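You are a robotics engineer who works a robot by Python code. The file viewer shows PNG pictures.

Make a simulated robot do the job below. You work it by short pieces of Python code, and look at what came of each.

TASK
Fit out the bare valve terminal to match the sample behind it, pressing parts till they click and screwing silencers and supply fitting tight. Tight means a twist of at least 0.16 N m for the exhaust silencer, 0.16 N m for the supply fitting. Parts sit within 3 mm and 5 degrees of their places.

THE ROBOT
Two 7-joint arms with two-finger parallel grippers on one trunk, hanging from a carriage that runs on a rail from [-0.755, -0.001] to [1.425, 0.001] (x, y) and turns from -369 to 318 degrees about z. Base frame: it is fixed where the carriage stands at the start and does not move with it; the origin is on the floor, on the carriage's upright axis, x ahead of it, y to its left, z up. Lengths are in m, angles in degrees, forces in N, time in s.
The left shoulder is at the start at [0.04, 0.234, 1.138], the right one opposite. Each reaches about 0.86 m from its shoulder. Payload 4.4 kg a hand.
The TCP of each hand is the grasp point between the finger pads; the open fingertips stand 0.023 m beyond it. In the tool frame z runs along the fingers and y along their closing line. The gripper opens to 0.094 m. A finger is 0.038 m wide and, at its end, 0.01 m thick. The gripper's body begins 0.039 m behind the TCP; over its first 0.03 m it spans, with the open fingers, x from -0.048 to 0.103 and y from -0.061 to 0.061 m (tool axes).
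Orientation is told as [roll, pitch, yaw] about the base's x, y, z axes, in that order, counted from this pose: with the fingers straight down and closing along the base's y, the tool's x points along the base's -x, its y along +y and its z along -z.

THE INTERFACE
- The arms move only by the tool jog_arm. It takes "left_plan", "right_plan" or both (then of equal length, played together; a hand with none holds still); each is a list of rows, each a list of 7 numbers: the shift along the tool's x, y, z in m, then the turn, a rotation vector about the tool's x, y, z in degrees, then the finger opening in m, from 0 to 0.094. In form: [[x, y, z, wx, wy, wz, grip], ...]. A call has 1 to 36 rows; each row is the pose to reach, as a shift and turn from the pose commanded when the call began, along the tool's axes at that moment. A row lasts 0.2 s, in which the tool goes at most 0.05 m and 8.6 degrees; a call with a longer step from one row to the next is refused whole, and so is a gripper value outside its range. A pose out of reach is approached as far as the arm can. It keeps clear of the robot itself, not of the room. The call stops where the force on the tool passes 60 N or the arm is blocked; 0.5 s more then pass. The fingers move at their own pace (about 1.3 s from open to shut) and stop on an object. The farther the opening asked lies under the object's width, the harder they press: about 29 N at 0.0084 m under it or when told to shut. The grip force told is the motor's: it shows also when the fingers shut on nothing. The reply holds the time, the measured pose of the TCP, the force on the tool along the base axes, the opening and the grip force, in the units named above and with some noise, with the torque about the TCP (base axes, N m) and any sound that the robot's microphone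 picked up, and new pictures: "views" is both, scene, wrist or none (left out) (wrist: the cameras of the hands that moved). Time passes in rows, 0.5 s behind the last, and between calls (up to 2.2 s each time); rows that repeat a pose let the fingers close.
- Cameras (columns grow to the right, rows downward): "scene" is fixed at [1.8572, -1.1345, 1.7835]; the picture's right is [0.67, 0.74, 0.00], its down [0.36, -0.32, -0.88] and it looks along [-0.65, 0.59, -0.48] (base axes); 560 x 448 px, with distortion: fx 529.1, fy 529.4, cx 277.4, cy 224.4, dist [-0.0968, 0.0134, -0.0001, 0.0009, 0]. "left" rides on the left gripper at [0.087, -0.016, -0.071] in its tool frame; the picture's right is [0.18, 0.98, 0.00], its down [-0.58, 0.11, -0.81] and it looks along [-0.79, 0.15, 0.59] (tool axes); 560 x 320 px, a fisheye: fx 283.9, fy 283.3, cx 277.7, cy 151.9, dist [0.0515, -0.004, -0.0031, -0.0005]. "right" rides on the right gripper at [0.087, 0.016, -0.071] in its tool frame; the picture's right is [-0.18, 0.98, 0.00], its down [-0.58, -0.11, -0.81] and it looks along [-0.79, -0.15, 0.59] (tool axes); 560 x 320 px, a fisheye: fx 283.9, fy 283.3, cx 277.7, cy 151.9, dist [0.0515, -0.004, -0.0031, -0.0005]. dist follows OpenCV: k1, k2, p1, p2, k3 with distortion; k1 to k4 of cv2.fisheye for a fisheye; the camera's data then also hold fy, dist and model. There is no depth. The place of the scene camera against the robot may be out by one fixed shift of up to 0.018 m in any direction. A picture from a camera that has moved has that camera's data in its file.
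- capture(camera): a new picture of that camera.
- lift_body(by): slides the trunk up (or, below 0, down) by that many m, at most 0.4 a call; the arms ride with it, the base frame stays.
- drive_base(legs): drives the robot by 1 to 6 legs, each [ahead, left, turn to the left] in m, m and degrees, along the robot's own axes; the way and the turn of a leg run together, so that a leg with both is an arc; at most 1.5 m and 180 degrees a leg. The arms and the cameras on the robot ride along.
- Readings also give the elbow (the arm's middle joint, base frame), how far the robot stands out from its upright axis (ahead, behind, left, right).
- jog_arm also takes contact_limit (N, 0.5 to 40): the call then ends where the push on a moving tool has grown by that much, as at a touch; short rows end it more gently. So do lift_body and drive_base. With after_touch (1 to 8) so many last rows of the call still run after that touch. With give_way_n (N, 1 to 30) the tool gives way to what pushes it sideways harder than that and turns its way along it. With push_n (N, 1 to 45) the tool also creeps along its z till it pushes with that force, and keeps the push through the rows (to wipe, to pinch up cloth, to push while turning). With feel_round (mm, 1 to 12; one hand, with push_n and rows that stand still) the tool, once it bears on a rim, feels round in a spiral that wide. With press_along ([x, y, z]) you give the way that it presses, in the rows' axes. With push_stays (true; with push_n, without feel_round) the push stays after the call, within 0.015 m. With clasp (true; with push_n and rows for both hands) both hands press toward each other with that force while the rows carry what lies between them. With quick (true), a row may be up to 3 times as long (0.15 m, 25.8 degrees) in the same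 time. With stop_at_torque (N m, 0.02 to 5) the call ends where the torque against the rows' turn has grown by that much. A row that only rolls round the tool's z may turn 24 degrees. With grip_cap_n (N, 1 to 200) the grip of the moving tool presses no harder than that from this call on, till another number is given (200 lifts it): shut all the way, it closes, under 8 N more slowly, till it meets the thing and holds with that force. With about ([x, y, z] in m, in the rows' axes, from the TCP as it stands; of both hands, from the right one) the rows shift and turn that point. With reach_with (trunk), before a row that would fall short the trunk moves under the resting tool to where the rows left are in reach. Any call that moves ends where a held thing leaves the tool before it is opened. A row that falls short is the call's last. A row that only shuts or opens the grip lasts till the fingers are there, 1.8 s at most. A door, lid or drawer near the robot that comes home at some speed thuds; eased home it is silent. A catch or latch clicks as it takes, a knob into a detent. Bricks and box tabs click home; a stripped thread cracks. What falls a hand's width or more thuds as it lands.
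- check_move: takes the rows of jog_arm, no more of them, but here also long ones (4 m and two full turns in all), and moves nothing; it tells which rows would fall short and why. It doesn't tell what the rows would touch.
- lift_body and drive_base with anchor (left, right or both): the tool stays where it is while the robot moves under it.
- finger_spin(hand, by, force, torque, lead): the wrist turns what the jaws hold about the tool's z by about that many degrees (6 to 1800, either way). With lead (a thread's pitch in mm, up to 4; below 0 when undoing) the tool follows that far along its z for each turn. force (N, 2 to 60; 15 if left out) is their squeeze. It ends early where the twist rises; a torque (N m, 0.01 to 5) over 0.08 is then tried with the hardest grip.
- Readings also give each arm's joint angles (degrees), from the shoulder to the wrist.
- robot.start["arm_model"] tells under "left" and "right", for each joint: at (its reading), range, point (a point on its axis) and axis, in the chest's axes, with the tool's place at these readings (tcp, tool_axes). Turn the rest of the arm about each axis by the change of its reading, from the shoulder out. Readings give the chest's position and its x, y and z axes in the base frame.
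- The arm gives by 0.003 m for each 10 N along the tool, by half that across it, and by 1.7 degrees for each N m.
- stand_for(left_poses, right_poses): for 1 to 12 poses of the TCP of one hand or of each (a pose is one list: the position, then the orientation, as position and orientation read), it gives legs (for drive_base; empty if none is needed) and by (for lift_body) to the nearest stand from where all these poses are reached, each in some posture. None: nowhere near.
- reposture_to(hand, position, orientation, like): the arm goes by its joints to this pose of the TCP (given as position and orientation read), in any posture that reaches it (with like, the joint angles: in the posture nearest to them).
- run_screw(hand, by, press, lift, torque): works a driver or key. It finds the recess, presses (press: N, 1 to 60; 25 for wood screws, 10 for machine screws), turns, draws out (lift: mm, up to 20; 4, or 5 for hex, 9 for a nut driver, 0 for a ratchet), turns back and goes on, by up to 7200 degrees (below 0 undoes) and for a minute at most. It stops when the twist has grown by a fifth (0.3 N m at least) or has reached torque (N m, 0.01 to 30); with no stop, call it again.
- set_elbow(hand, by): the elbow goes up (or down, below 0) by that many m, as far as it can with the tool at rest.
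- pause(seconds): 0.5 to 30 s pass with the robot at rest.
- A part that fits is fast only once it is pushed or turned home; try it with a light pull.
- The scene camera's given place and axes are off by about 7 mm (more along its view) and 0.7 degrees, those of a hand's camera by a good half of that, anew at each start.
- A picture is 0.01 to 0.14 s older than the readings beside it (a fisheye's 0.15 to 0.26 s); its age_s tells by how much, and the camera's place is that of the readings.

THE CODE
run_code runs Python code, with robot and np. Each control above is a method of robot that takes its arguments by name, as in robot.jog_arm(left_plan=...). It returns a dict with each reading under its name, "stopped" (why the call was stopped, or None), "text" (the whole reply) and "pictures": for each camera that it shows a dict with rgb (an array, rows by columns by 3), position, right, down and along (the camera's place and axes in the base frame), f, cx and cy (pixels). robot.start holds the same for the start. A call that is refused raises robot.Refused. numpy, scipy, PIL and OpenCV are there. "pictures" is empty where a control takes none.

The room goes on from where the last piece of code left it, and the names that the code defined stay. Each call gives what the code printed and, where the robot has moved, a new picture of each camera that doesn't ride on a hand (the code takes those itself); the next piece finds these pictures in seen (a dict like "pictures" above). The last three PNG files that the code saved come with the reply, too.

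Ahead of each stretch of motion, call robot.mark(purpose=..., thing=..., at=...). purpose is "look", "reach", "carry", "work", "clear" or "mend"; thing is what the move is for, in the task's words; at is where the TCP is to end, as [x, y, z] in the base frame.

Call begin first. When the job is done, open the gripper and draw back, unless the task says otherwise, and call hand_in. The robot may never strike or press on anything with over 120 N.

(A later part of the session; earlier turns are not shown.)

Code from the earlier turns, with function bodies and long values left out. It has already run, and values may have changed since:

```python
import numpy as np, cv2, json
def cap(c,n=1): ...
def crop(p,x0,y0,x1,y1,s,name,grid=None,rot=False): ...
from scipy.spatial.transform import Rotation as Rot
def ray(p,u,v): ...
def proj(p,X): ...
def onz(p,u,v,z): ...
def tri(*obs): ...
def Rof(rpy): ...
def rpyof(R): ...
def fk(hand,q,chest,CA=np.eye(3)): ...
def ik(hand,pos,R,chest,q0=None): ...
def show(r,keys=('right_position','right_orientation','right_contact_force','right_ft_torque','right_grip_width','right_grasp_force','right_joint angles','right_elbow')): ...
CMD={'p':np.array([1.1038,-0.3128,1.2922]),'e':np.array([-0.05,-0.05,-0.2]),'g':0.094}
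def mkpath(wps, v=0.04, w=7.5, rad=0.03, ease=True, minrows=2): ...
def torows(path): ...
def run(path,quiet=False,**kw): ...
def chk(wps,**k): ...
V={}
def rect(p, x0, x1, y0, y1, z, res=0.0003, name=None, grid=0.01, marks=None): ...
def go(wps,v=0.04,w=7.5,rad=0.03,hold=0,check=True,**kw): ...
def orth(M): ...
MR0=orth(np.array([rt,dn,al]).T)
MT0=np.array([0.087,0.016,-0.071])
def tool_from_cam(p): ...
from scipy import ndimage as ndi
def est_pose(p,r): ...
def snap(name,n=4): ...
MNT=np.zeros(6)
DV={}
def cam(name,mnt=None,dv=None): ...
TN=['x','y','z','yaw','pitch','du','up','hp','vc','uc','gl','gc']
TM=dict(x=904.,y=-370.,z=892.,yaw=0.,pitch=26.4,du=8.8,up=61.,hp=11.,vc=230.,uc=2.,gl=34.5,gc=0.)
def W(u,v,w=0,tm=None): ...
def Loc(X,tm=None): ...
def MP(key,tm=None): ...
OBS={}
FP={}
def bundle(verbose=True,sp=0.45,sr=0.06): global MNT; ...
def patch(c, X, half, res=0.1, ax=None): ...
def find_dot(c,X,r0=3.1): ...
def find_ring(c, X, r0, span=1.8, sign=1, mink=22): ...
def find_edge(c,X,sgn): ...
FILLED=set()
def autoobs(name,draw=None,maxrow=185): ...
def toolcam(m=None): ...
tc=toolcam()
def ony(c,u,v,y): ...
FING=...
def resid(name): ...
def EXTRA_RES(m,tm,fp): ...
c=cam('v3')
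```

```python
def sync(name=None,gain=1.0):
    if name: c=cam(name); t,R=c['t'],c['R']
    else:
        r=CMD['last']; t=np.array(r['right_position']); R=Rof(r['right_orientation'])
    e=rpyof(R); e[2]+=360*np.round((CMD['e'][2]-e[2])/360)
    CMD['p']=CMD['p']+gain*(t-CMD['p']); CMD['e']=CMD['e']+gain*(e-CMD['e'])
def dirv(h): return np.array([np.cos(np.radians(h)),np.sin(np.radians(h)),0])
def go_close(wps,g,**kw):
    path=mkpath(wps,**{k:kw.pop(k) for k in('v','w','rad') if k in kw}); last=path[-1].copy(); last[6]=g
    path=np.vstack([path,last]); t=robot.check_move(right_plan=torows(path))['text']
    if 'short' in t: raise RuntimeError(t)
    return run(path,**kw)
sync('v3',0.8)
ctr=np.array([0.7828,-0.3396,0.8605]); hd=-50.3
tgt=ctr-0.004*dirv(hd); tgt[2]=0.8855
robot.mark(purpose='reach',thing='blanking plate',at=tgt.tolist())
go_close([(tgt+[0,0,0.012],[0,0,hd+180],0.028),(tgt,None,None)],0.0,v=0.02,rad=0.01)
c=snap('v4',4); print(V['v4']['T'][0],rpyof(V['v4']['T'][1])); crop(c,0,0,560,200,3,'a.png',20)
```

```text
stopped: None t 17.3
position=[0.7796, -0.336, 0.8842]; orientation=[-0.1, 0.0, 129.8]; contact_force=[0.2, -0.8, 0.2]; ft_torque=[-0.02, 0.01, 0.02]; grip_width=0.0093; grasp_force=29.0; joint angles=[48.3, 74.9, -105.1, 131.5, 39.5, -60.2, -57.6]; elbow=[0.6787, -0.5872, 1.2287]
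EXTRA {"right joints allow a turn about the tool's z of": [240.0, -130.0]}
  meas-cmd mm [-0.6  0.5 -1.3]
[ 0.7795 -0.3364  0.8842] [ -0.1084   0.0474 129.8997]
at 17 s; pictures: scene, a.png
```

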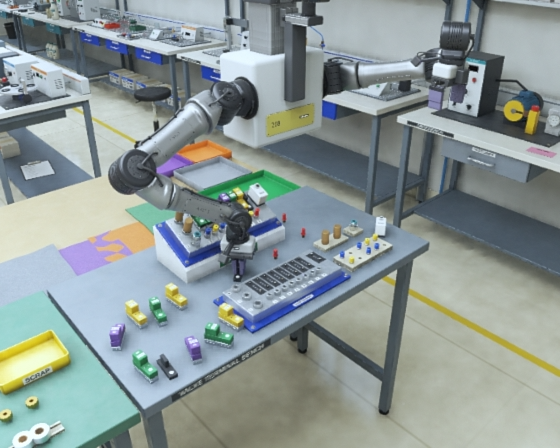

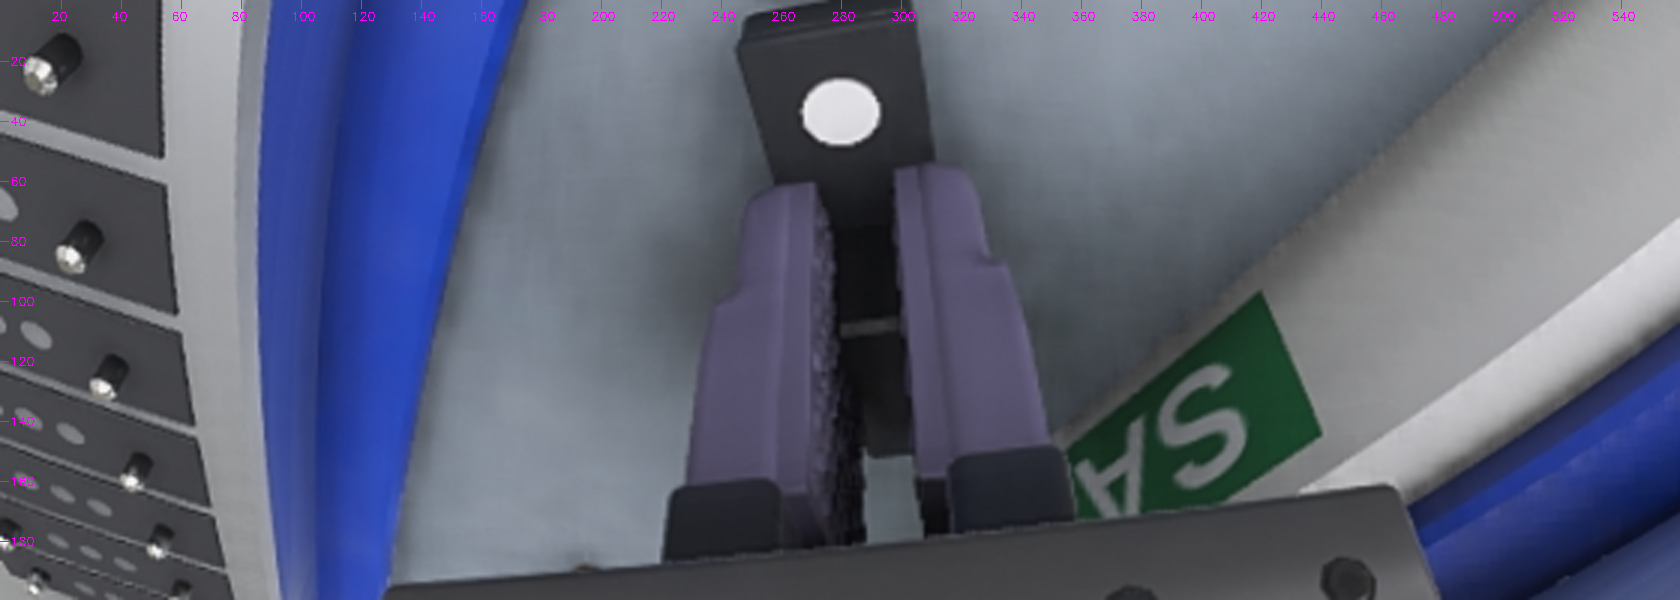

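```python
def blob(c,u,v,r,bright=True):
    im=c['rgb'].astype(float).min(2) ; y0,y1,x0,x1=max(0,int(v-r)),int(v+r)+1,max(0,int(u-r)),int(u+r)+1
    a=im[y0:y1,x0:x1]; fg=np.median(im[int(v)-1:int(v)+2,int(u)-1:int(u)+2]); bg=np.percentile(a,15)
    w=np.clip(((a-bg)/(fg-bg)-.3)/.4,0,1); lab,n=ndi.label(w>0); w=w*(lab==lab[int(v)-y0,int(u)-x0]); Y,X=np.mgrid[y0:y1,x0:x1]
    return X[w>0],Y[w>0],w[w>0]
def dot3d(c,u,v,r,z):
    # area-weighted centre and radius of a flat bright dot at height z
    X,Y,w=blob(c,u,v,r); P=np.array([onz(c,x,y,z) for x,y in zip(X,Y)])
    A=np.array([np.linalg.norm(np.cross(onz(c,x+.5,y,z)-onz(c,x-.5,y,z),onz(c,x,y+.5,z)-onz(c,x,y-.5,z))) for x,y in zip(X,Y)])*w
    return (P*A[:,None]).sum(0)/A.sum(),np.sqrt(A.sum()/np.pi)*1000
autoobs('v4'); 
for z in(0.859,0.860,0.861,0.862): print(z,dot3d(cam('v3'),286,52,13,z),dot3d(cam('v4'),279,37,17,z))
tc=toolcam(); tc['rgb']=V['v4']['rgb']
print('dot in tool',dot3d(tc,279,37,17,0.0237))
crop(V['v4'],230,0,330,70,12,'a.png',10)
# pins
c=cam('v3')
for nm,(u,v) in dict(f2=(30,18.8),b2=(112.3,42.3),f3=(34,60.8),b3=(109,83.2)).items():
    o,d=ray(c,u,v); i=int(nm[1]); X0=MP(('d',i,0)); t=(X0[1]-o[1])/d[1]; print(nm,Loc(o+d*t))
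```

```text
v4 11 radii []
0.859 (array([ 0.7972, -0.3565,  0.859 ]), np.float64(5.2722497688717604)) (array([ 0.7976, -0.358 ,  0.859 ]), np.float64(5.188393275523716))
0.86 (array([ 0.7976, -0.3571,  0.86  ]), np.float64(5.234830982318655)) (array([ 0.7979, -0.3585,  0.86  ]), np.float64(5.136696587211934))
0.861 (array([ 0.7979, -0.3577,  0.861 ]), np.float64(5.197412195765527)) (array([ 0.7982, -0.3591,  0.861 ]), np.float64(5.0849998989001595))
0.862 (array([ 0.7983, -0.3583,  0.862 ]), np.float64(5.159993409212407)) (array([ 0.7985, -0.3596,  0.862 ]), np.float64(5.033303210588373))
dot in tool (array([0.0291, 0.0002, 0.0237]), np.float64(5.109158753251593))
f2 [21.4335 27.1292  4.1868]
b2 [-23.6997  27.0471   4.3215]
f3 [22.1203 54.2207  4.1504]
b3 [-23.7488  54.1373   4.2166]
at 17 s; pictures: a.png
```

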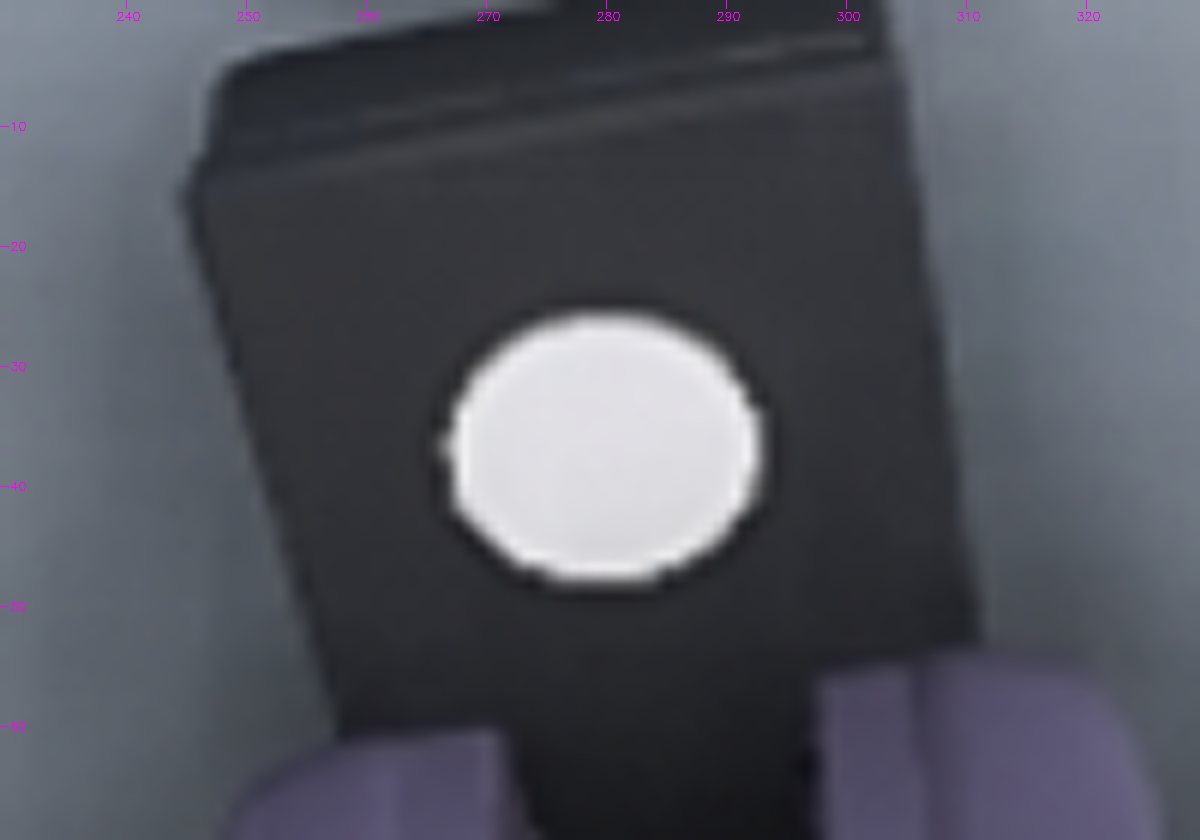

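```python
autoobs('v4'); X,_=dot3d(cam('v4'),279,37,17,0.861); OBS['v4']['b_dot']=(*proj(cam('v4'),X),.8); bundle()
sync('v4',0.6)
tgt=W(-5.3,81.2,0); tgt[2]=0.9355
robot.mark(purpose='carry',thing='blanking plate',at=tgt.tolist())
go([(CMD['p']+[0.005,0,0.062],[0,0,135],None),(tgt+[0,0,0.012],[0,0,180+TM['yaw']],None),(tgt,None,None)],v=0.035,rad=0.025)
c=snap('v5',4); print(V['v5']['T'][0],rpyof(V['v5']['T'][1])); FILLED.add(4); autoobs('v5','a.png')
```

```text
v4 11 radii []
mount [ 1.09 -5.98 -4.26 -0.32 -0.42  0.17] sd [0.41 0.32 0.7  0.07 0.07 0.13]
{'x': (np.float64(908.55), np.float64(0.33)), 'y': (np.float64(-378.21), np.float64(0.41)), 'z': (np.float64(890.96), np.float64(0.78)), 'yaw': (np.float64(-0.09), np.float64(0.14)), 'pitch': (np.float64(27.11), np.float64(0.05)), 'du': (np.float64(9.02), np.float64(0.04)), 'up': (np.float64(62.59), np.float64(0.31)), 'hp': (np.float64(11.43), np.float64(0.35)), 'vc': (np.float64(237.63), np.float64(0.54)), 'uc': (np.float64(1.91), np.float64(0.21)), 'gl': (np.float64(36.06), np.float64(0.11)), 'gc': (np.float64(-0.35), np.float64(0.08))}
v1 44 rms 0.15 max 0.45 ('e', 2, -1) [-0.48 -0.43 -0.52  0.    0.03 -0.07]
v2 42 rms 0.1 max 0.4 ('e', 8, 1) [ 0.05  0.66 -0.3   0.03  0.   -0.04]
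R1 11 rms 0.2 max 0.54 ('p', 8) [ 0.16  0.2   0.24  0.02 -0.05  0.03]
R0 3 rms 0.09 max 0.17 t5 [ 0.03  0.02  0.04  0.   -0.01  0.  ]
v3 40 rms 0.11 max 0.31 ('e', 2, -1) [ 0.12 -0.45  0.31 -0.08 -0.02  0.02]
v4 9 rms 0.89 max 1.85 b_dot [ 0.12 -0.01  0.24  0.05 -0.03  0.05]
t5 [ 0.8812 -0.426   0.8985]
t3 [ 0.9294 -0.4258  0.8989]
s1 [ 0.8531 -0.4693  0.8604]
s2 [ 0.8525 -0.1105  0.8618]
b_rl [ 0.7691 -0.3062  0.8616]
b_rr [ 0.753  -0.3219  0.8637]
f_rl [ 0.7714 -0.3186  0.8829]
f_rr [ 0.7642 -0.3256  0.8834]
b_dot [ 0.7981 -0.3581  0.8611]
b_fl [ 0.8141 -0.3593  0.859 ]
b_fr [ 0.7956 -0.373   0.8569]
stopped: None t 19.7
position=[0.9028, -0.2965, 0.9341]; orientation=[0.2, 0.1, 179.8]; contact_force=[-0.2, 0.0, -0.3]; ft_torque=[0.0, 0.02, -0.02]; grip_width=0.0093; grasp_force=28.3; joint angles=[63.8, 63.6, -101.3, 123.0, 59.4, -68.7, -113.3]; elbow=[0.7616, -0.5566, 1.2298]
EXTRA {"right joints allow a turn about the tool's z of": [330.0, -60.0]}
  meas-cmd mm [-0.6  0.5 -1.4]
[ 0.9033 -0.2963  0.9348] [  0.1893   0.0448 179.719 ]
v5 17 radii [('t5', np.float64(6.9))]
at 20 s; pictures: scene, a.png
```

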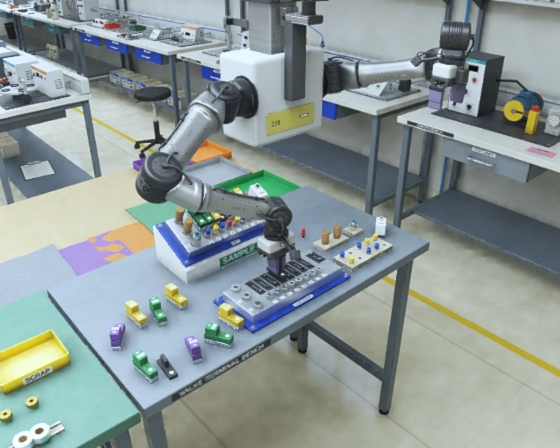

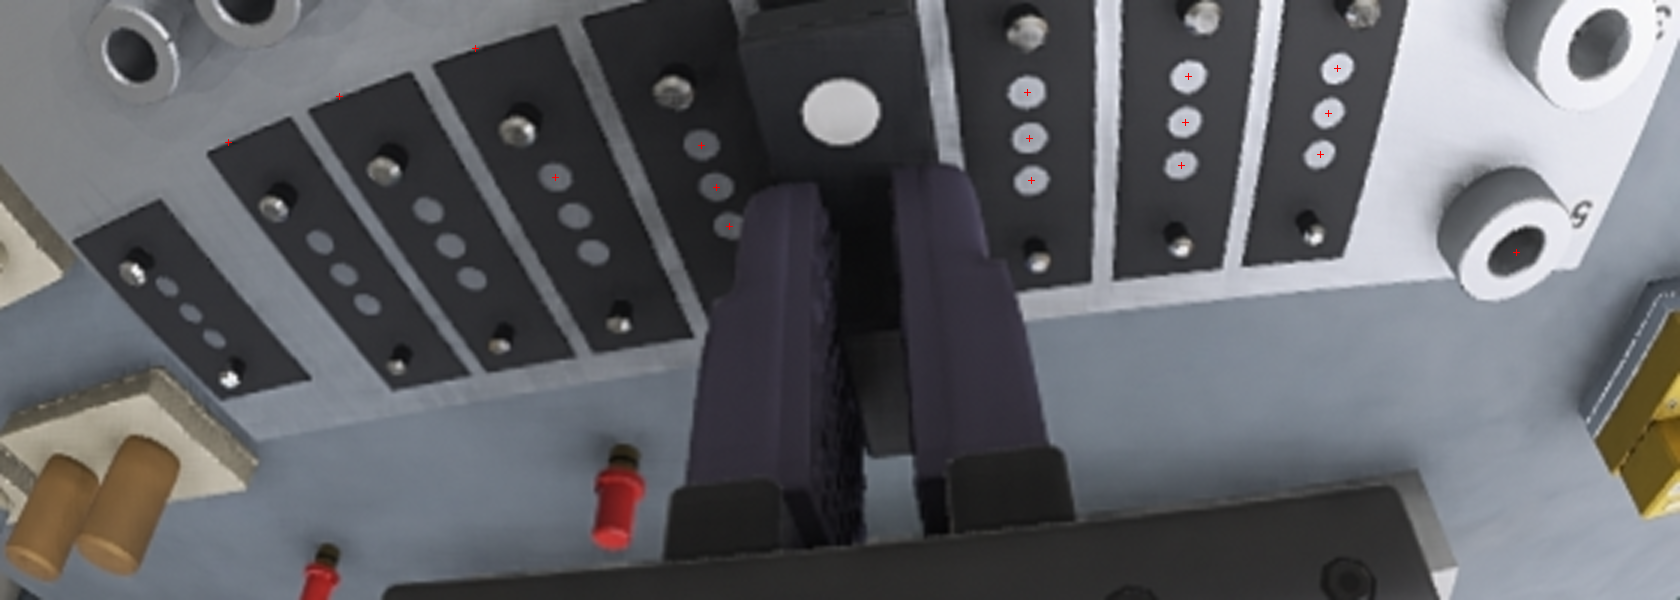

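```python
def find_dot(c,X,r0=3.1):
    X0=X.copy()
    for it in range(4):
        a,U,Vv,eu,ev,ok=patch(c,X,6,0.2)
        if not ok: return None
        g=a.mean(2); r=np.hypot(U,Vv); bgm=(np.abs(Vv)>4.6)&(np.abs(U)<4); bg=np.median(g[bgm]); fg=np.median(g[r<1.5])
        if fg-bg<12: 
            if it: return None
            fg=np.percentile(g[r<4],90)
            if fg-bg<12: return None
        w=np.clip(((g-bg)/(fg-bg)-0.3)/0.4,0,1)*(r<4.4)
        if w.sum()<1: return None
        X=X+((w*U).sum()*eu+(w*Vv).sum()*ev)/w.sum()/1000
    ar=np.sqrt(w.sum()*0.04/np.pi); ring=(r>4.0)&(r<5.0)&(np.abs(U)<3.8); col=a[bgm].mean(0)
    if not(2.6<ar<3.4) or np.std(g[bgm])>0.15*(fg-bg) or np.abs(g[ring]-bg).max()>0.4*(fg-bg) or np.ptp(col)>22 or np.linalg.norm(X-X0)>0.003: return None
    return proj(c,X)
resid('v4')
FILLED.discard(4); OBS['v4'].pop('b_dot'); autoobs('v4'); FILLED.add(4)
autoobs('v5'); bundle(False); autoobs('v5','a.png'); bundle(); resid('v5')
```

```text
('e', 2, -1) [53.8 28.6] [ 0.   -1.28]
('e', 3, -1) [57.6 88.7] [-0.22 -1.41]
('e', 4, -1) [ 63.2 130.9] [-0.3  -1.38]
('d', 5, -1) [ 23.1 144.2] [0.17 0.62]
('e', 5, -1) [ 68.7 161.2] [-0.34 -1.32]
('d', 6, -1) [ 32.9 168.8] [0.16 0.43]
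('d', 6, 0) [ 20.4 164.3] [0.1  0.53]
('e', 6, -1) [ 73.8 183.7] [-0.5  -1.29]
b_dot [279.8  37.1] [-0.67  1.85]
v4 16 radii []
v5 16 radii [('t5', np.float64(6.9))]
v5 31 radii [np.float64(5.05), ('t5', np.float64(6.94))]
mount [ 1.3  -5.84 -4.57 -0.29 -0.4   0.18] sd [0.37 0.31 0.69 0.05 0.06 0.12]
{'x': (np.float64(908.65), np.float64(0.31)), 'y': (np.float64(-378.54), np.float64(0.33)), 'z': (np.float64(890.39), np.float64(0.7)), 'yaw': (np.float64(-0.1), np.float64(0.13)), 'pitch': (np.float64(27.13), np.float64(0.05)), 'du': (np.float64(9.03), np.float64(0.03)), 'up': (np.float64(62.51), np.float64(0.18)), 'hp': (np.float64(11.58), np.float64(0.18)), 'vc': (np.float64(237.75), np.float64(0.48)), 'uc': (np.float64(1.89), np.float64(0.16)), 'gl': (np.float64(36.14), np.float64(0.09)), 'gc': (np.float64(-0.19), np.float64(0.07))}
v1 44 rms 0.17 max 0.56 ('e', 1, -1) [-0.26 -0.52 -0.98 -0.01  0.02 -0.07]
v2 42 rms 0.09 max 0.31 ('p', 3) [ 0.07  0.55 -0.88  0.02  0.01 -0.04]
R1 11 rms 0.19 max 0.5 ('p', 8) [ 0.17  0.26  0.22  0.03 -0.05  0.04]
R0 3 rms 0.25 max 0.52 t5 [ 0.07  0.07  0.07  0.   -0.01  0.01]
v3 40 rms 0.12 max 0.38 ('e', 3, 1) [ 0.02 -0.58 -0.41 -0.09  0.02  0.01]
v4 10 rms 0.31 max 0.51 ('e', 4, -1) [-0.13 -0.31 -0.27  0.01 -0.01  0.06]
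v5 31 rms 0.52 max 1.78 ('e', 8, 1) [ 0.05  0.53  2.25  0.09  0.   -0.01]
t5 [ 0.8803 -0.4254  0.9001]
t3 [ 0.9291 -0.4259  0.899 ]
s1 [ 0.8529 -0.4695  0.8605]
s2 [ 0.8527 -0.1104  0.8611]
b_rl [ 0.7691 -0.3065  0.8611]
b_rr [ 0.753  -0.3222  0.8632]
f_rl [ 0.7714 -0.3189  0.8824]
f_rr [ 0.7642 -0.3259  0.8829]
b_dot [ 0.7981 -0.3583  0.8605]
b_fl [ 0.8141 -0.3597  0.8585]
b_fr [ 0.7956 -0.3733  0.8564]
t5 [505.1  83.6] [-0.11 -0.06]
('d', 1, -1) [439.5  51.1] [-0.07 -0.01]
('d', 1, 0) [442.4  37.2] [ 0.02 -0.03]
('d', 1, 1) [445.3  22.5] [ 0.02 -0.01]
('e', 1, -1) [430.8  87. ] [-0.2  0.7]
('d', 2, -1) [393.2  54.6] [-0.02 -0.06]
('d', 2, 0) [394.5  40.3] [0.05 0.01]
('d', 2, 1) [395.8  25.2] [ 0.08 -0.03]
('e', 2, -1) [389.   91.2] [-0.06  0.64]
('d', 3, -1) [343.4  59.8] [0.02 0.02]
('d', 3, 0) [342.8  45.6] [ 0.04 -0.01]
('d', 3, 1) [341.9  30.3] [ 0.06 -0.01]
('d', 5, 0) [238.3  61.8] [ 0.04 -0.08]
('d', 5, 1) [233.3  47.9] [-0.06 -0.11]
('d', 6, -1) [197.4  83.6] [-0.   -0.05]
('d', 6, 0) [191.2  71.5] [ 0.02 -0.01]
('d', 6, 1) [184.7  58.7] [-0.07 -0.02]
('e', 6, -1) [213.  115.1] [1.12 0.44]
('e', 6, 1) [161.7  14.6] [1.31 0.55]
('d', 7, -1) [156.9  92.4] [-0.04  0.03]
('d', 7, 0) [149.8  81.5] [-0.11 -0.05]
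('d', 7, 1) [142.3  69.7] [-0.19  0.05]
('e', 7, -1) [175.1 121.6] [1.43 0.36]
('e', 7, 1) [116.4  30.4] [1.56 0.27]
('d', 8, -1) [122.  101.1] [-0.17 -0.08]
('d', 8, 0) [114.2  91. ] [-0.11 -0.01]
('d', 8, 1) [106.3  80.3] [-0.16  0.08]
('e', 8, -1) [141.4 127.7] [1.76 0.38]
('e', 8, 1) [79.2 45.4] [1.78 0.12]
('p', 8) [43.4 18.2] [-0.93 -0.12]
('c', 0) [ 63.1 104. ] [-0.23  0.18]
at 20 s; pictures: a.png
```

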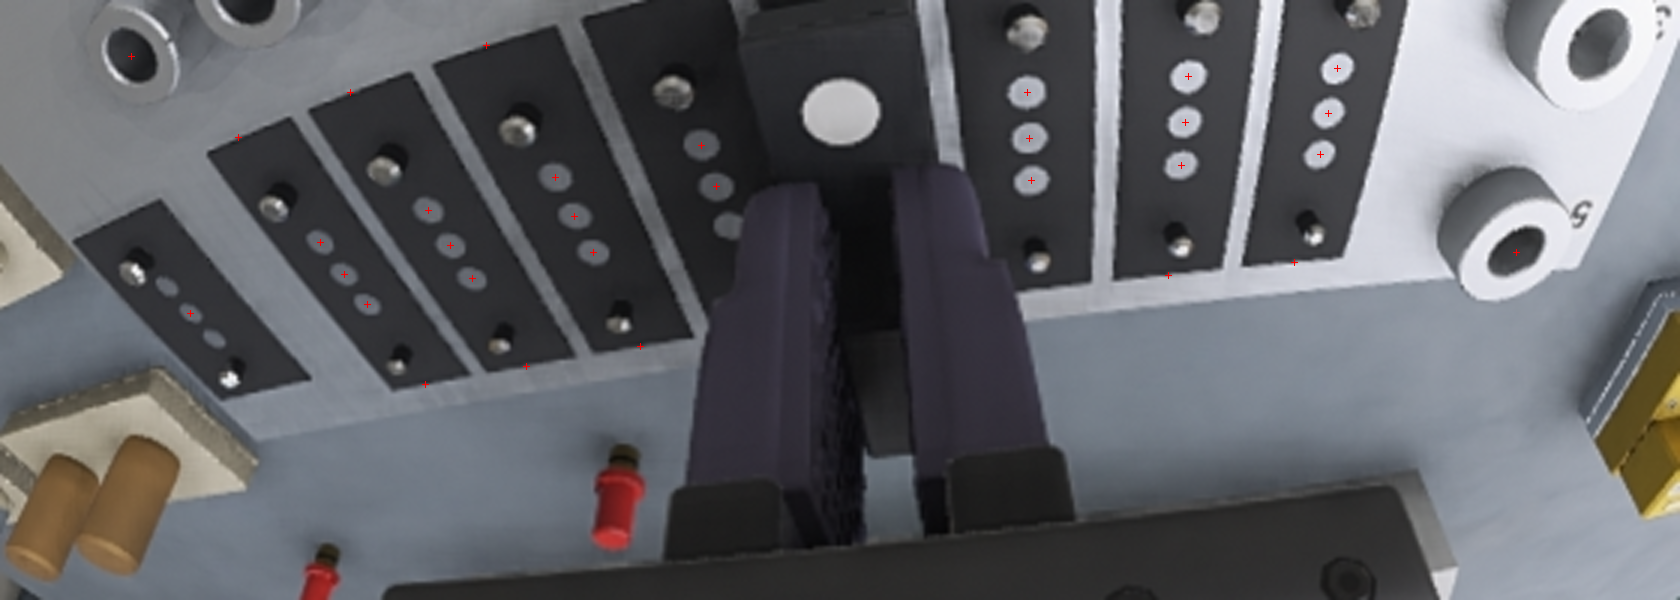

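```python
if 'gz' not in TN: TN.append('gz'); TM['gz']=-0.4
def MP(key,tm=None):
    tm=tm or TM; k=key[0]
    if k=='d': return W(key[2]*tm['du'],(key[1]-1)*tm['pitch'],0,tm)
    if k=='c': return W(tm['uc']+key[1]*tm['du'],tm['vc'],0,tm)
    if k=='p': return W(tm['up'],(key[1]-1)*tm['pitch'],tm['hp'],tm)
    if k=='e': return W(tm['gc']+key[2]*tm['gl'],(key[1]-1)*tm['pitch'],tm['gz'],tm)
PITCH=[27,1.0]
def EXTRA_RES(m,tm,fp):
    tc=toolcam(m); P=np.array([onz(tc,u,v,0.023)*1000 for gw,s,n,u,v in FING])
    return np.array([(P[0,0]+P[1,0])/2/0.8,(P[2,0]+P[3,0])/2/0.8,(P[0,1]+P[2,1])/2/.5,(P[1,1]+P[3,1])/2/.5,(P[4,1]+P[6,1])/2/.5,(P[7,1]+P[9,1])/2/.5,(tm['pitch']-PITCH[0])/PITCH[1],tm['gz']/1.0])
from scipy.sparse import lil_matrix
def bundle(verbose=True,sp=0.45,sr=0.06,only=None):
    global MNT
    views=[v for v in OBS if OBS[v]]; fps=[k for k in FP if sum(k in OBS[v] for v in views)>=2]
    n=6+len(TN)
    x0=np.r_[MNT,[TM[k] for k in TN],np.concatenate([DV.get(v,np.zeros(6)) for v in views]),np.concatenate([FP[k]*1000 for k in fps]) if fps else []]
    def unpack(x):
        tm=dict(zip(TN,x[6:n])); dv=x[n:n+6*len(views)].reshape(-1,6); fp=dict(zip(fps,x[n+6*len(views):].reshape(-1,3)/1000)); return x[:6],tm,dv,fp
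    KS={v:[k for k in OBS[v] if not isinstance(k,str) or k in fps] for v in views}
    OO={v:np.array([OBS[v][k] for k in KS[v]]).reshape(-1,3) for v in views}
    NN={}
    for v in views:
        c=cam(v); N=np.tile(np.eye(2),(len(KS[v]),1,1))
        for j,k in enumerate(KS[v]):
            if not isinstance(k,str) and k[0]=='e':
                X=MP(k); t=proj(c,X+[0,0.001,0])-proj(c,X); t/=np.linalg.norm(t); N[j]=np.eye(2)-np.outer(t,t)
        NN[v]=N
    allk=list({k for v in views for k in KS[v]})
    def f(x,det=False):
        m,tm,dv,fp=unpack(x); res=[m[:3]/4.0,m[3:]/0.4,[(tm['gc'])/3,(tm['gl']-36)/3],EXTRA_RES(m,tm,fp)]; D={}
        cache={k:(fp[k] if isinstance(k,str) else MP(k,tm)) for k in allk}
        for v,d in zip(views,dv):
            c=cam(v,m,d); res.append(d/np.array([sp]*3+[sr]*3)); ks=KS[v]
            if not ks: continue
            o=OO[v]; e=np.einsum('nij,nj->ni',NN[v],proj(c,np.array([cache[k] for k in ks]))-o[:,:2])
            D[v]=(ks,e); e=e/o[:,2:3]; res.append((e/np.sqrt(np.sqrt(1+(e/2)**2))).ravel())
        return D if det else np.concatenate(res)
    r0=f(x0); S=lil_matrix((len(r0),len(x0)),dtype=int); S[:,:n]=1; row=len(r0)-sum(6+2*len(KS[v]) for v in views)
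    for i,v in enumerate(views):
        S[row:row+6+2*len(KS[v]),n+6*i:n+6*i+6]=1; row+=6
        for k in KS[v]:
            if isinstance(k,str): j=n+6*len(views)+3*fps.index(k); S[row:row+2,j:j+3]=1
            row+=2
    from scipy.optimize._numdiff import approx_derivative,group_columns
    S=S.tocsc(); grp=group_columns(S); x=x0.copy()
    for it in range(12):
        r=f(x); J=approx_derivative(f,x,method='2-point',abs_step=1e-4,f0=r,sparsity=(S,grp)).toarray(); H=J.T@J+1e-8*np.eye(len(x)); dx=-np.linalg.solve(H,J.T@r); x=x+dx
        if np.abs(dx).max()<2e-3: break
    m,tm,dv,fp=unpack(x); MNT=m.copy(); TM.update({k:float(v) for k,v in tm.items()}); FP.update(fp)
    for v,d in zip(views,dv): DV[v]=d.copy()
    sd=np.sqrt(np.diag(np.linalg.inv(H)))
    if verbose:
        print('mount',m.round(2),'sd',sd[:6].round(2)); print(' '.join(f"{k}={tm[k]:.2f}({sd[6+i]:.2f})" for i,k in enumerate(TN)))
        for v,(ks,e) in f(x,True).items():
            if only is None or v in only: print(v,len(ks),'rms',np.sqrt((e**2).mean()).round(2),'max',np.abs(e).max().round(2),ks[np.abs(e).max(1).argmax()],DV[v].round(2))
        if only is None:
            for k in fps: print(k,FP[k],Loc(FP[k]).round(1))
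bundle()
```

```text
mount [ 1.51 -5.82 -4.95 -0.29 -0.38  0.18] sd [0.42 0.32 0.73 0.05 0.06 0.12]
x=908.88(0.32) y=-378.73(0.35) z=890.30(0.71) yaw=-0.06(0.13) pitch=27.21(0.07) du=9.06(0.03) up=62.68(0.21) hp=11.59(0.19) vc=238.39(0.61) uc=1.94(0.16) gl=36.31(0.11) gc=0.00(0.07) gz=-0.54(0.13)
v1 44 rms 0.08 max 0.21 ('e', 3, -1) [-0.22 -0.46 -0.67 -0.01  0.02 -0.06]
v2 42 rms 0.09 max 0.31 ('p', 3) [ 0.17  0.45 -0.81  0.03  0.01 -0.03]
R1 11 rms 0.22 max 0.62 ('p', 8) [ 0.19  0.22  0.28  0.02 -0.06  0.04]
R0 3 rms 0.23 max 0.5 t5 [ 0.07  0.03  0.09 -0.   -0.01  0.01]
v3 40 rms 0.07 max 0.2 ('d', 8, 0) [-0.04 -0.77 -0.59 -0.08  0.02  0.04]
v4 10 rms 0.05 max 0.12 ('d', 7, 1) [-0.41 -0.04 -0.46 -0.01  0.02  0.  ]
v5 31 rms 0.12 max 0.77 ('p', 8) [ 0.24  0.56  2.17  0.1  -0.02 -0.  ]
t5 [ 0.8804 -0.4257  0.9   ] [-28.4 -47.    9.7]
t3 [ 0.9293 -0.4262  0.8992] [ 20.4 -47.4   8.9]
s1 [ 0.8528 -0.4697  0.8607] [-56.  -91.  -29.6]
s2 [ 0.8526 -0.1103  0.8611] [-56.6 268.4 -29.2]
b_rl [ 0.7689 -0.3064  0.8608] [-140.1   72.1  -29.5]
b_rr [ 0.7527 -0.3222  0.8629] [-156.2   56.4  -27.4]
f_rl [ 0.7712 -0.3189  0.8821] [-137.8   59.7   -8.2]
f_rr [ 0.764  -0.3259  0.8826] [-145.    52.7   -7.7]
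b_dot [ 0.798  -0.3585  0.8604] [-110.9   20.1  -29.9]
b_fl [ 0.8141 -0.3599  0.8583] [-94.8  18.8 -32. ]
b_fr [ 0.7956 -0.3736  0.8562] [-113.3    5.   -34.1]
at 20 s; pictures: none, as the robot has not moved
```

```python
bundle(sp=1.0,sr=0.3)
bundle(sp=1.0,sr=0.08,only=['v1','v2','v3','v4','v5'])
crop(V['v5'],170,0,390,110,7,'a.png',10)
```

```text
mount [ 0.94 -5.74 -4.47 -0.24 -0.34  0.2 ] sd [0.85 0.49 1.04 0.13 0.13 0.22]
x=908.48(0.69) y=-378.56(0.71) z=890.32(1.02) yaw=-0.13(0.25) pitch=27.13(0.12) du=9.02(0.05) up=62.35(0.32) hp=11.56(0.23) vc=237.73(1.08) uc=1.97(0.16) gl=36.17(0.18) gc=0.01(0.07) gz=-0.59(0.14)
v1 44 rms 0.07 max 0.21 ('e', 3, -1) [-0.22 -0.26 -0.85 -0.03  0.09 -0.16]
v2 42 rms 0.07 max 0.29 ('p', 3) [ 0.23  0.36 -1.23  0.19  0.14 -0.04]
R1 11 rms 0.12 max 0.33 ('p', 8) [-0.07  0.06  0.27  0.03 -0.12  0.17]
R0 3 rms 0.1 max 0.19 t5 [ 0.12  0.12  0.13  0.03 -0.11  0.08]
v3 40 rms 0.05 max 0.15 ('d', 8, 0) [ 0.07 -0.72 -0.45 -0.1   0.03  0.02]
v4 10 rms 0.05 max 0.12 ('d', 7, 1) [-0.18  0.01 -0.23 -0.    0.04 -0.03]
v5 31 rms 0.06 max 0.33 ('p', 8) [ 0.05  0.44  2.36  0.12 -0.15 -0.08]
t5 [ 0.8801 -0.4253  0.8999] [-28.3 -46.8   9.6]
t3 [ 0.928  -0.4252  0.9003] [ 19.6 -46.6   9.9]
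s1 [ 0.8521 -0.4687  0.8619] [-56.2 -90.2 -28.5]
s2 [ 0.8526 -0.1102  0.861 ] [-56.5 268.3 -29.3]
b_rl [ 0.7687 -0.3057  0.86  ] [-140.    72.6  -30.3]
b_rr [ 0.7525 -0.3215  0.8622] [-156.1   56.7  -28.1]
f_rl [ 0.7711 -0.3184  0.8817] [-137.5   59.9   -8.7]
f_rr [ 0.7639 -0.3254  0.8822] [-144.7   52.8   -8.1]
b_dot [ 0.7981 -0.3584  0.8606] [-110.4   19.9  -29.7]
b_fl [ 0.8141 -0.3598  0.8585] [-94.5  18.6 -31.8]
b_fr [ 0.7957 -0.3734  0.8565] [-112.8    4.9  -33.8]
mount [ 1.09 -5.88 -4.51 -0.25 -0.37  0.11] sd [0.72 0.39 0.95 0.06 0.07 0.17]
x=908.63(0.59) y=-378.50(0.66) z=890.33(0.94) yaw=0.01(0.18) pitch=27.12(0.12) du=9.03(0.05) up=62.44(0.30) hp=11.56(0.19) vc=237.66(1.03) uc=1.95(0.16) gl=36.19(0.17) gc=0.00(0.07) gz=-0.55(0.13)
v1 44 rms 0.08 max 0.22 ('e', 3, -1) [-0.54 -0.59 -1.06  0.    0.01 -0.08]
v2 42 rms 0.08 max 0.27 ('p', 3) [ 0.05  0.47 -1.14  0.07  0.02 -0.02]
v3 40 rms 0.06 max 0.18 ('d', 8, 0) [ 0.15 -0.82 -0.59 -0.09  0.    0.06]
v4 10 rms 0.05 max 0.12 ('d', 7, 1) [-0.14 -0.05 -0.38 -0.01  0.01  0.  ]
v5 31 rms 0.1 max 0.63 ('p', 8) [ 0.04  0.55  2.29  0.08 -0.03 -0.01]
at 20 s; pictures: a.png
```

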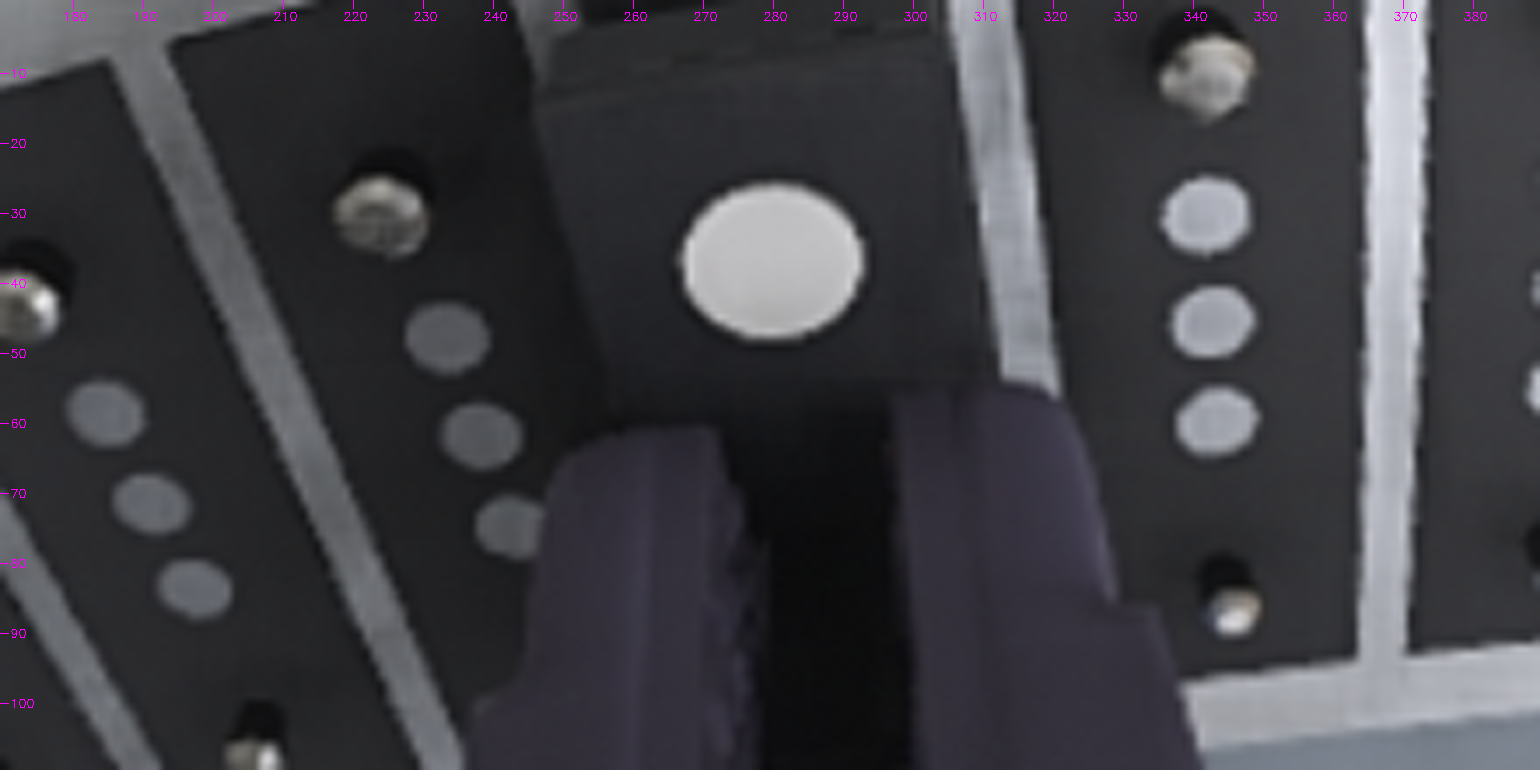

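```python
c=snap('v5b',4); print(V['v5b']['age_s'],V['v5']['age_s'],tool_from_cam(V['v5b'])[0],tool_from_cam(V['v5'])[0])
DV['v5b']=DV['v5'].copy(); autoobs('v5b')
for k in list(OBS['v5'])[:10]:
    if k in OBS['v5b']: print(k,np.round(OBS['v5'][k][:2],2),np.round(OBS['v5b'][k][:2],2))
```

```text
0.229 0.229 [ 0.9036 -0.2966  0.9349] [ 0.9036 -0.2966  0.9349]
v5b 29 radii [np.float64(5.11), ('t5', np.float64(6.93))]
t5 [505.13  83.55] [505.14  83.57]
('d', 1, -1) [439.5   51.05] [439.5   51.05]
('d', 1, 0) [442.39  37.23] [442.39  37.23]
('d', 1, 1) [445.34  22.46] [445.35  22.46]
('d', 2, -1) [393.22  54.61] [393.22  54.61]
('d', 2, 0) [394.5   40.33] [394.5   40.33]
('d', 2, 1) [395.76  25.15] [395.76  25.16]
('d', 3, -1) [343.42  59.77] [343.42  59.77]
at 20 s; pictures: none, as the robot has not moved
```

```python
OBS.pop('v5b')
r=robot.pause(seconds=0.5); CMD['last']=r; show(r)
c=snap('v5b',4); print(V['v5b']['T'][0],rpyof(V['v5b']['T'][1]))
DV['v5b']=DV['v5']+np.r_[(V['v5']['T'][0]-V['v5b']['T'][0])*1000,0,0,0]; autoobs('v5b')
for k in list(OBS['v5'])[:6]:
    if k in OBS['v5b']: print(k,np.round(OBS['v5'][k][:2],2),np.round(OBS['v5b'][k][:2],2))
bundle(sp=0.7,sr=0.08,only=['v1','v2','v3','v4','v5','v5b'])
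```

```text
stopped: None t 20.2
position=[0.9027, -0.2963, 0.9343]; orientation=[0.1, 0.1, 179.7]; contact_force=[-0.1, -1.1, -0.6]; ft_torque=[0.04, -0.02, 0.0]; grip_width=0.0093; grasp_force=29.1; joint angles=[63.8, 63.6, -101.3, 123.1, 59.4, -68.7, -113.2]; elbow=[0.7616, -0.5566, 1.2298]
EXTRA {'left_mean force': [-0.18, 0.35, -0.2], 'right_mean force': [0.0, 0.67, -0.6]}
[ 0.9032 -0.296   0.935 ] [  0.1219   0.0479 179.6634]
v5b 16 radii []
('d', 1, -1) [439.5   51.05] [441.53  54.25]
('d', 1, 0) [442.39  37.23] [444.58  40.22]
('d', 1, 1) [445.34  22.46] [447.59  25.33]
('d', 2, -1) [393.22  54.61] [394.65  57.91]
mount [ 1.29 -5.83 -4.7  -0.25 -0.38  0.13] sd [0.56 0.36 0.82 0.06 0.06 0.15]
x=908.68(0.43) y=-378.62(0.46) z=890.61(0.78) yaw=0.00(0.15) pitch=27.15(0.09) du=9.03(0.04) up=62.51(0.25) hp=11.56(0.19) vc=237.85(0.80) uc=1.96(0.16) gl=36.22(0.13) gc=0.00(0.06) gz=-0.55(0.12)
v1 44 rms 0.08 max 0.22 ('e', 3, -1) [-0.39 -0.56 -0.77 -0.    0.02 -0.07]
v2 42 rms 0.08 max 0.28 ('p', 3) [ 0.06  0.48 -0.88  0.06  0.02 -0.01]
v3 40 rms 0.06 max 0.19 ('d', 8, 0) [ 0.04 -0.8  -0.41 -0.1   0.    0.07]
v4 10 rms 0.05 max 0.12 ('d', 7, 0) [-0.26  0.02 -0.26 -0.01  0.01  0.01]
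v5 31 rms 0.1 max 0.65 ('p', 8) [-0.03  0.48  2.46  0.09 -0.03 -0.  ]
v5b 16 rms 0.05 max 0.13 ('d', 5, 0) [ 0.22  0.07 -0.77  0.01 -0.01 -0.04]
at 20 s; pictures: scene
```

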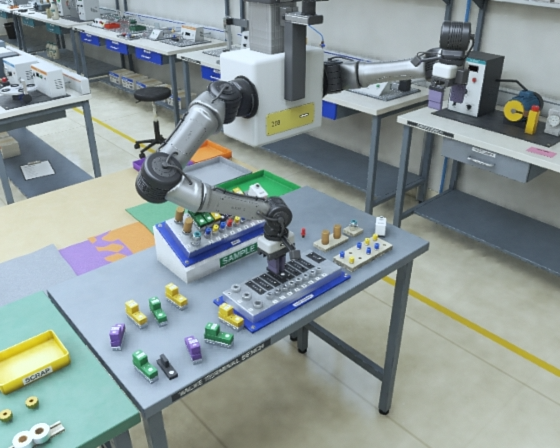

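```python
OBS.pop('v5'); autoobs('v5b'); bundle(False,sp=0.6,sr=0.08); autoobs('v5b'); bundle(sp=0.6,sr=0.08)
def mkpath(wps,v=0.04,w=7.5,rad=0.03,ease=True,minrows=2):
    Q=[np.r_[CMD['p'],CMD['e'],CMD['g']]]
    for p,e,g in wps:
        Q.append(np.r_[p,Q[-1][3:6] if e is None else e,Q[-1][6] if g is None else g])
    def L(a,b): return max(np.linalg.norm(a[:3]-b[:3])/v,np.linalg.norm(a[3:6]-b[3:6])/w,1e-6)
    D=[Q[0]]
    for i in range(1,len(Q)-1):
        a,b,c=Q[i-1],Q[i],Q[i+1]
        fa=min(.5,rad/max(np.linalg.norm(a[:3]-b[:3]),1e-6)); fc=min(.5,rad/max(np.linalg.norm(c[:3]-b[:3]),1e-6))
        p0=b+(a-b)*fa; p2=b+(c-b)*fc
        for t in np.linspace(0,1,9): D.append((1-t)**2*p0+2*t*(1-t)*b+t*t*p2)
    D.append(Q[-1]); D=np.array(D)
    s=np.r_[0,np.cumsum([L(D[i],D[i+1]) for i in range(len(D)-1)])]
    if ease and s[-1]>1.6:
        m=max(0,int(np.ceil(s[-1]-1.62))); wt=np.array([.6]+[1]*m+[.65,.28,.07,.015])
    elif ease: wt=np.array([1,1,.3,.05]) if s[-1]>.7 else np.array([1,.3,.05])
    else: wt=np.ones(max(minrows,int(np.ceil(s[-1]))))
    ss=np.cumsum(wt)/wt.sum()*s[-1]
    return np.array([[np.interp(x,s,D[:,k]) for k in range(7)] for x in ss])
c4=cam('v4'); c=cam('v5b'); zt=c4['t'][2]-FP['b_dot'][2]; print('zt',zt)
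tc=toolcam(); tc['rgb']=c['rgb']; Xd,rd=dot3d(tc,279,37,17,zt); print('dot tool',Xd,rd)
Xw=c['t']+c['R']@Xd; print('dot loc',Loc(Xw),'tcp loc',Loc(c['t']),rpyof(c['R']))
# plate geometry from v3
c3=cam('v3'); z=FP['b_dot'][2]
C=np.array([onz(c3,*uv,z) for uv in[(262.7,37.8),(303,30.7),(317,117),(286.5,120.7)]]); ctr=C.mean(0); d=(C[0]+C[1]-C[2]-C[3])/2; print(np.linalg.norm(d),(dot3d(c3,286,52,13,z)[0]-ctr)@d/np.linalg.norm(d))
for v in('v4',):
    for uv in[(244.7,15),(257.5,60),(304.3,6),(311,52)]: print((onz(tc,*uv,zt)*1000).round(2))
# pins
for nm,(u,v),rr in [('f3',(342,10),0),('b3',(345,86.5),0),('f5',(224,30.5),0)]:
    pass
_=rect(c,0.86,0.96,-0.36,-0.24,TM['z']/1000,0.0001,'a.png',0.01,[W(s*23,i*TM['pitch']) for s in(-1,1) for i in (1,2,4,5)])
```

```text
v5b 29 radii [np.float64(5.12), ('t5', np.float64(6.97))]
v5b 29 radii [np.float64(5.12), ('t5', np.float64(6.96))]
mount [ 1.18 -5.87 -4.54 -0.25 -0.39  0.11] sd [0.52 0.35 0.79 0.06 0.07 0.14]
x=908.61(0.40) y=-378.43(0.45) z=891.12(0.77) yaw=0.03(0.15) pitch=27.13(0.08) du=9.03(0.04) up=62.48(0.24) hp=11.49(0.19) vc=237.62(0.74) uc=1.93(0.16) gl=36.20(0.13) gc=0.01(0.08) gz=-0.56(0.14)
v1 44 rms 0.08 max 0.22 ('e', 3, -1) [-0.52 -0.46 -0.36 -0.01  0.03 -0.07]
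v2 42 rms 0.08 max 0.26 ('p', 3) [ 0.02  0.56 -0.42  0.07  0.02 -0.  ]
R1 11 rms 0.19 max 0.51 ('p', 8) [ 0.21  0.23  0.38  0.02 -0.07  0.05]
R0 3 rms 0.27 max 0.62 t5 [ 0.15 -0.    0.22 -0.01 -0.03  0.  ]
v3 40 rms 0.06 max 0.19 ('d', 8, 0) [ 0.1  -0.68  0.1  -0.09 -0.01  0.08]
v4 10 rms 0.05 max 0.12 ('d', 7, 0) [-0.16  0.18  0.25  0.   -0.01  0.02]
v5b 29 rms 0.11 max 0.68 ('p', 8) [ 0.19  0.17 -0.18  0.04 -0.04 -0.08]
t5 [ 0.8804 -0.4254  0.9007] [-28.3 -46.9   9.6]
t3 [ 0.929  -0.4256  0.8999] [ 20.3 -47.2   8.8]
s1 [ 0.8528 -0.4692  0.8615] [-55.8 -90.8 -29.7]
s2 [ 0.8521 -0.1105  0.8618] [-56.3 267.9 -29.3]
b_rl [ 0.7689 -0.3064  0.8614] [-139.6   72.1  -29.8]
b_rr [ 0.7528 -0.3221  0.8634] [-155.8   56.4  -27.7]
f_rl [ 0.7713 -0.3189  0.8827] [-137.3   59.6   -8.4]
f_rr [ 0.7641 -0.3259  0.8832] [-144.5   52.6   -7.9]
b_dot [ 0.7981 -0.3583  0.861 ] [-110.5   20.1  -30.1]
b_fl [ 0.8141 -0.3597  0.859 ] [-94.5  18.8 -32.1]
b_fr [ 0.7957 -0.3734  0.8569] [-112.9    5.1  -34.2]
zt 0.02342359170564956
dot tool [0.0293 0.0004 0.0234] 5.067794399784199
dot loc [24.0774 81.9804 20.2983] tcp loc [-5.2174 82.5916 43.6751] [  0.0768   0.0907 179.5857]
0.07163411228162675 0.02323237615509431
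[ 41.62 -10.67  23.42]
[ 20.08 -10.9   23.42]
[41.07 11.59 23.42]
[19.98 11.64 23.42]
at 20 s; pictures: a.png
```

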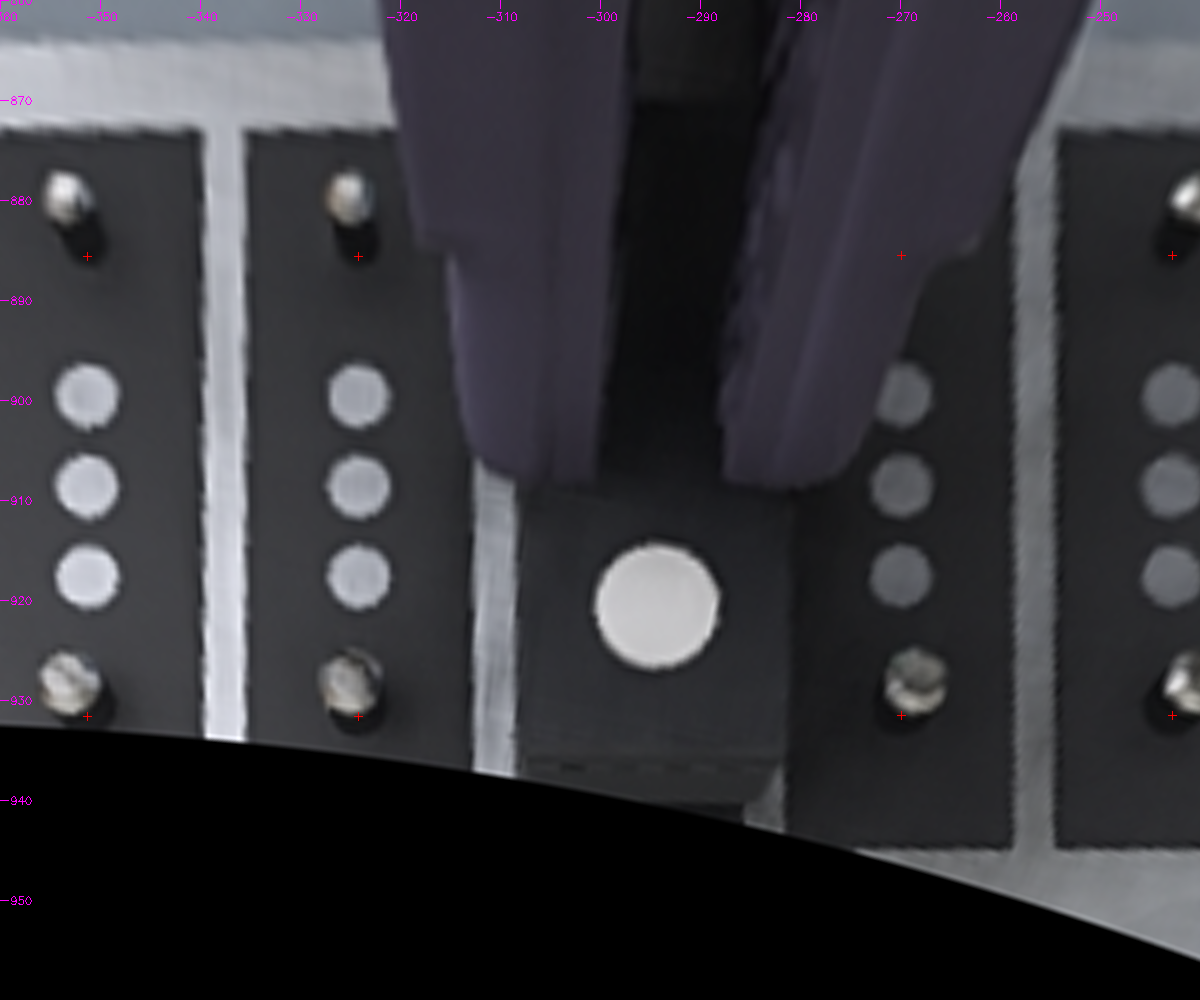

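```python
def line(pts):
    return np.array([np.r_[p,e,g] for p,e,g in pts])
sync('v5b')
p0=CMD['p']+np.array([-0.0006,-0.00075,0]); e=np.array([0,0,180+TM['yaw']])
robot.mark(purpose='work',thing='blanking plate',at=(p0-[0,0,0.0105]).tolist())
r=run(line([(p0-[0,0,d/1000],e,0.0) for d in(1.5,4,6.5,9,11.5,14)]),contact_limit=6)
print(r['text'])
```

```text
stopped: stopped in row 6 (right hand): the force on the tool changed by as much as was asked; the commanded pose now lies on the row's line, as far along as the tool got t 22.0
position=[0.9034, -0.2963, 0.9257]; orientation=[0.1, 0.0, -179.9]; contact_force=[1.1, 0.3, -0.7]; ft_torque=[0.05, -0.03, 0.01]; grip_width=0.0093; grasp_force=29.0; joint angles=[62.9, 63.2, -101.6, 121.9, 58.7, -67.6, -113.9]; elbow=[0.7605, -0.558, 1.2268]
EXTRA {"right joints allow a turn about the tool's z of": [300.0, -60.0], 'heard': 'snap', 'stopped in row 6 (right hand)': "the force on the tool changed by as much as was asked; the commanded pose now lies on the row's line, as far along as the tool got"}
  meas-cmd mm [0.7 0.3 4.9]
time_s: 22.0
left_position: [1.1052, 0.1441, 1.3776]
left_orientation: [0.0, -0.1, -0.2]
left_contact_force: [0.5, 0.9, -0.7]
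left_ft_torque: [0.02, -0.01, 0.03]
left_grip_width: 0.094
left_grasp_force: 0.0
left_joint angles: [101.3, 27.7, -71.2, 83.3, 97.9, -114.8, 59.0]
left_elbow: [0.9262, 0.3819, 1.3992]
right_position: [0.9034, -0.2963, 0.9257]
right_orientation: [0.1, 0.0, -179.9]
right_contact_force: [1.1, 0.3, -0.7]
right_ft_torque: [0.05, -0.03, 0.01]
right_grip_width: 0.0093
right_grasp_force: 29.0
right_joint angles: [62.9, 63.2, -101.6, 121.9, 58.7, -67.6, -113.9]
right_elbow: [0.7605, -0.558, 1.2268]
right joints allow a turn about the tool's z of: [300.0, -60.0]
trunk travel left (down, up): [-0.459, 0.311]
robot x, y, heading: [0.5511, 0.0033, -0.1]
stands out: [0.608, 0.094, 0.463, 0.628]
chest position: [0.55, 0.0002, 1.3221]
chest axes: [[1.0, -0.003, 0.0001], [0.003, 1.0, 0.0001], [-0.0001, -0.0001, 1.0]]
heard: snap
stopped in row 6 (right hand): the force on the tool changed by as much as was asked; the commanded pose now lies on the row's line, as far along as the tool got
at 22 s; pictures: scene
```

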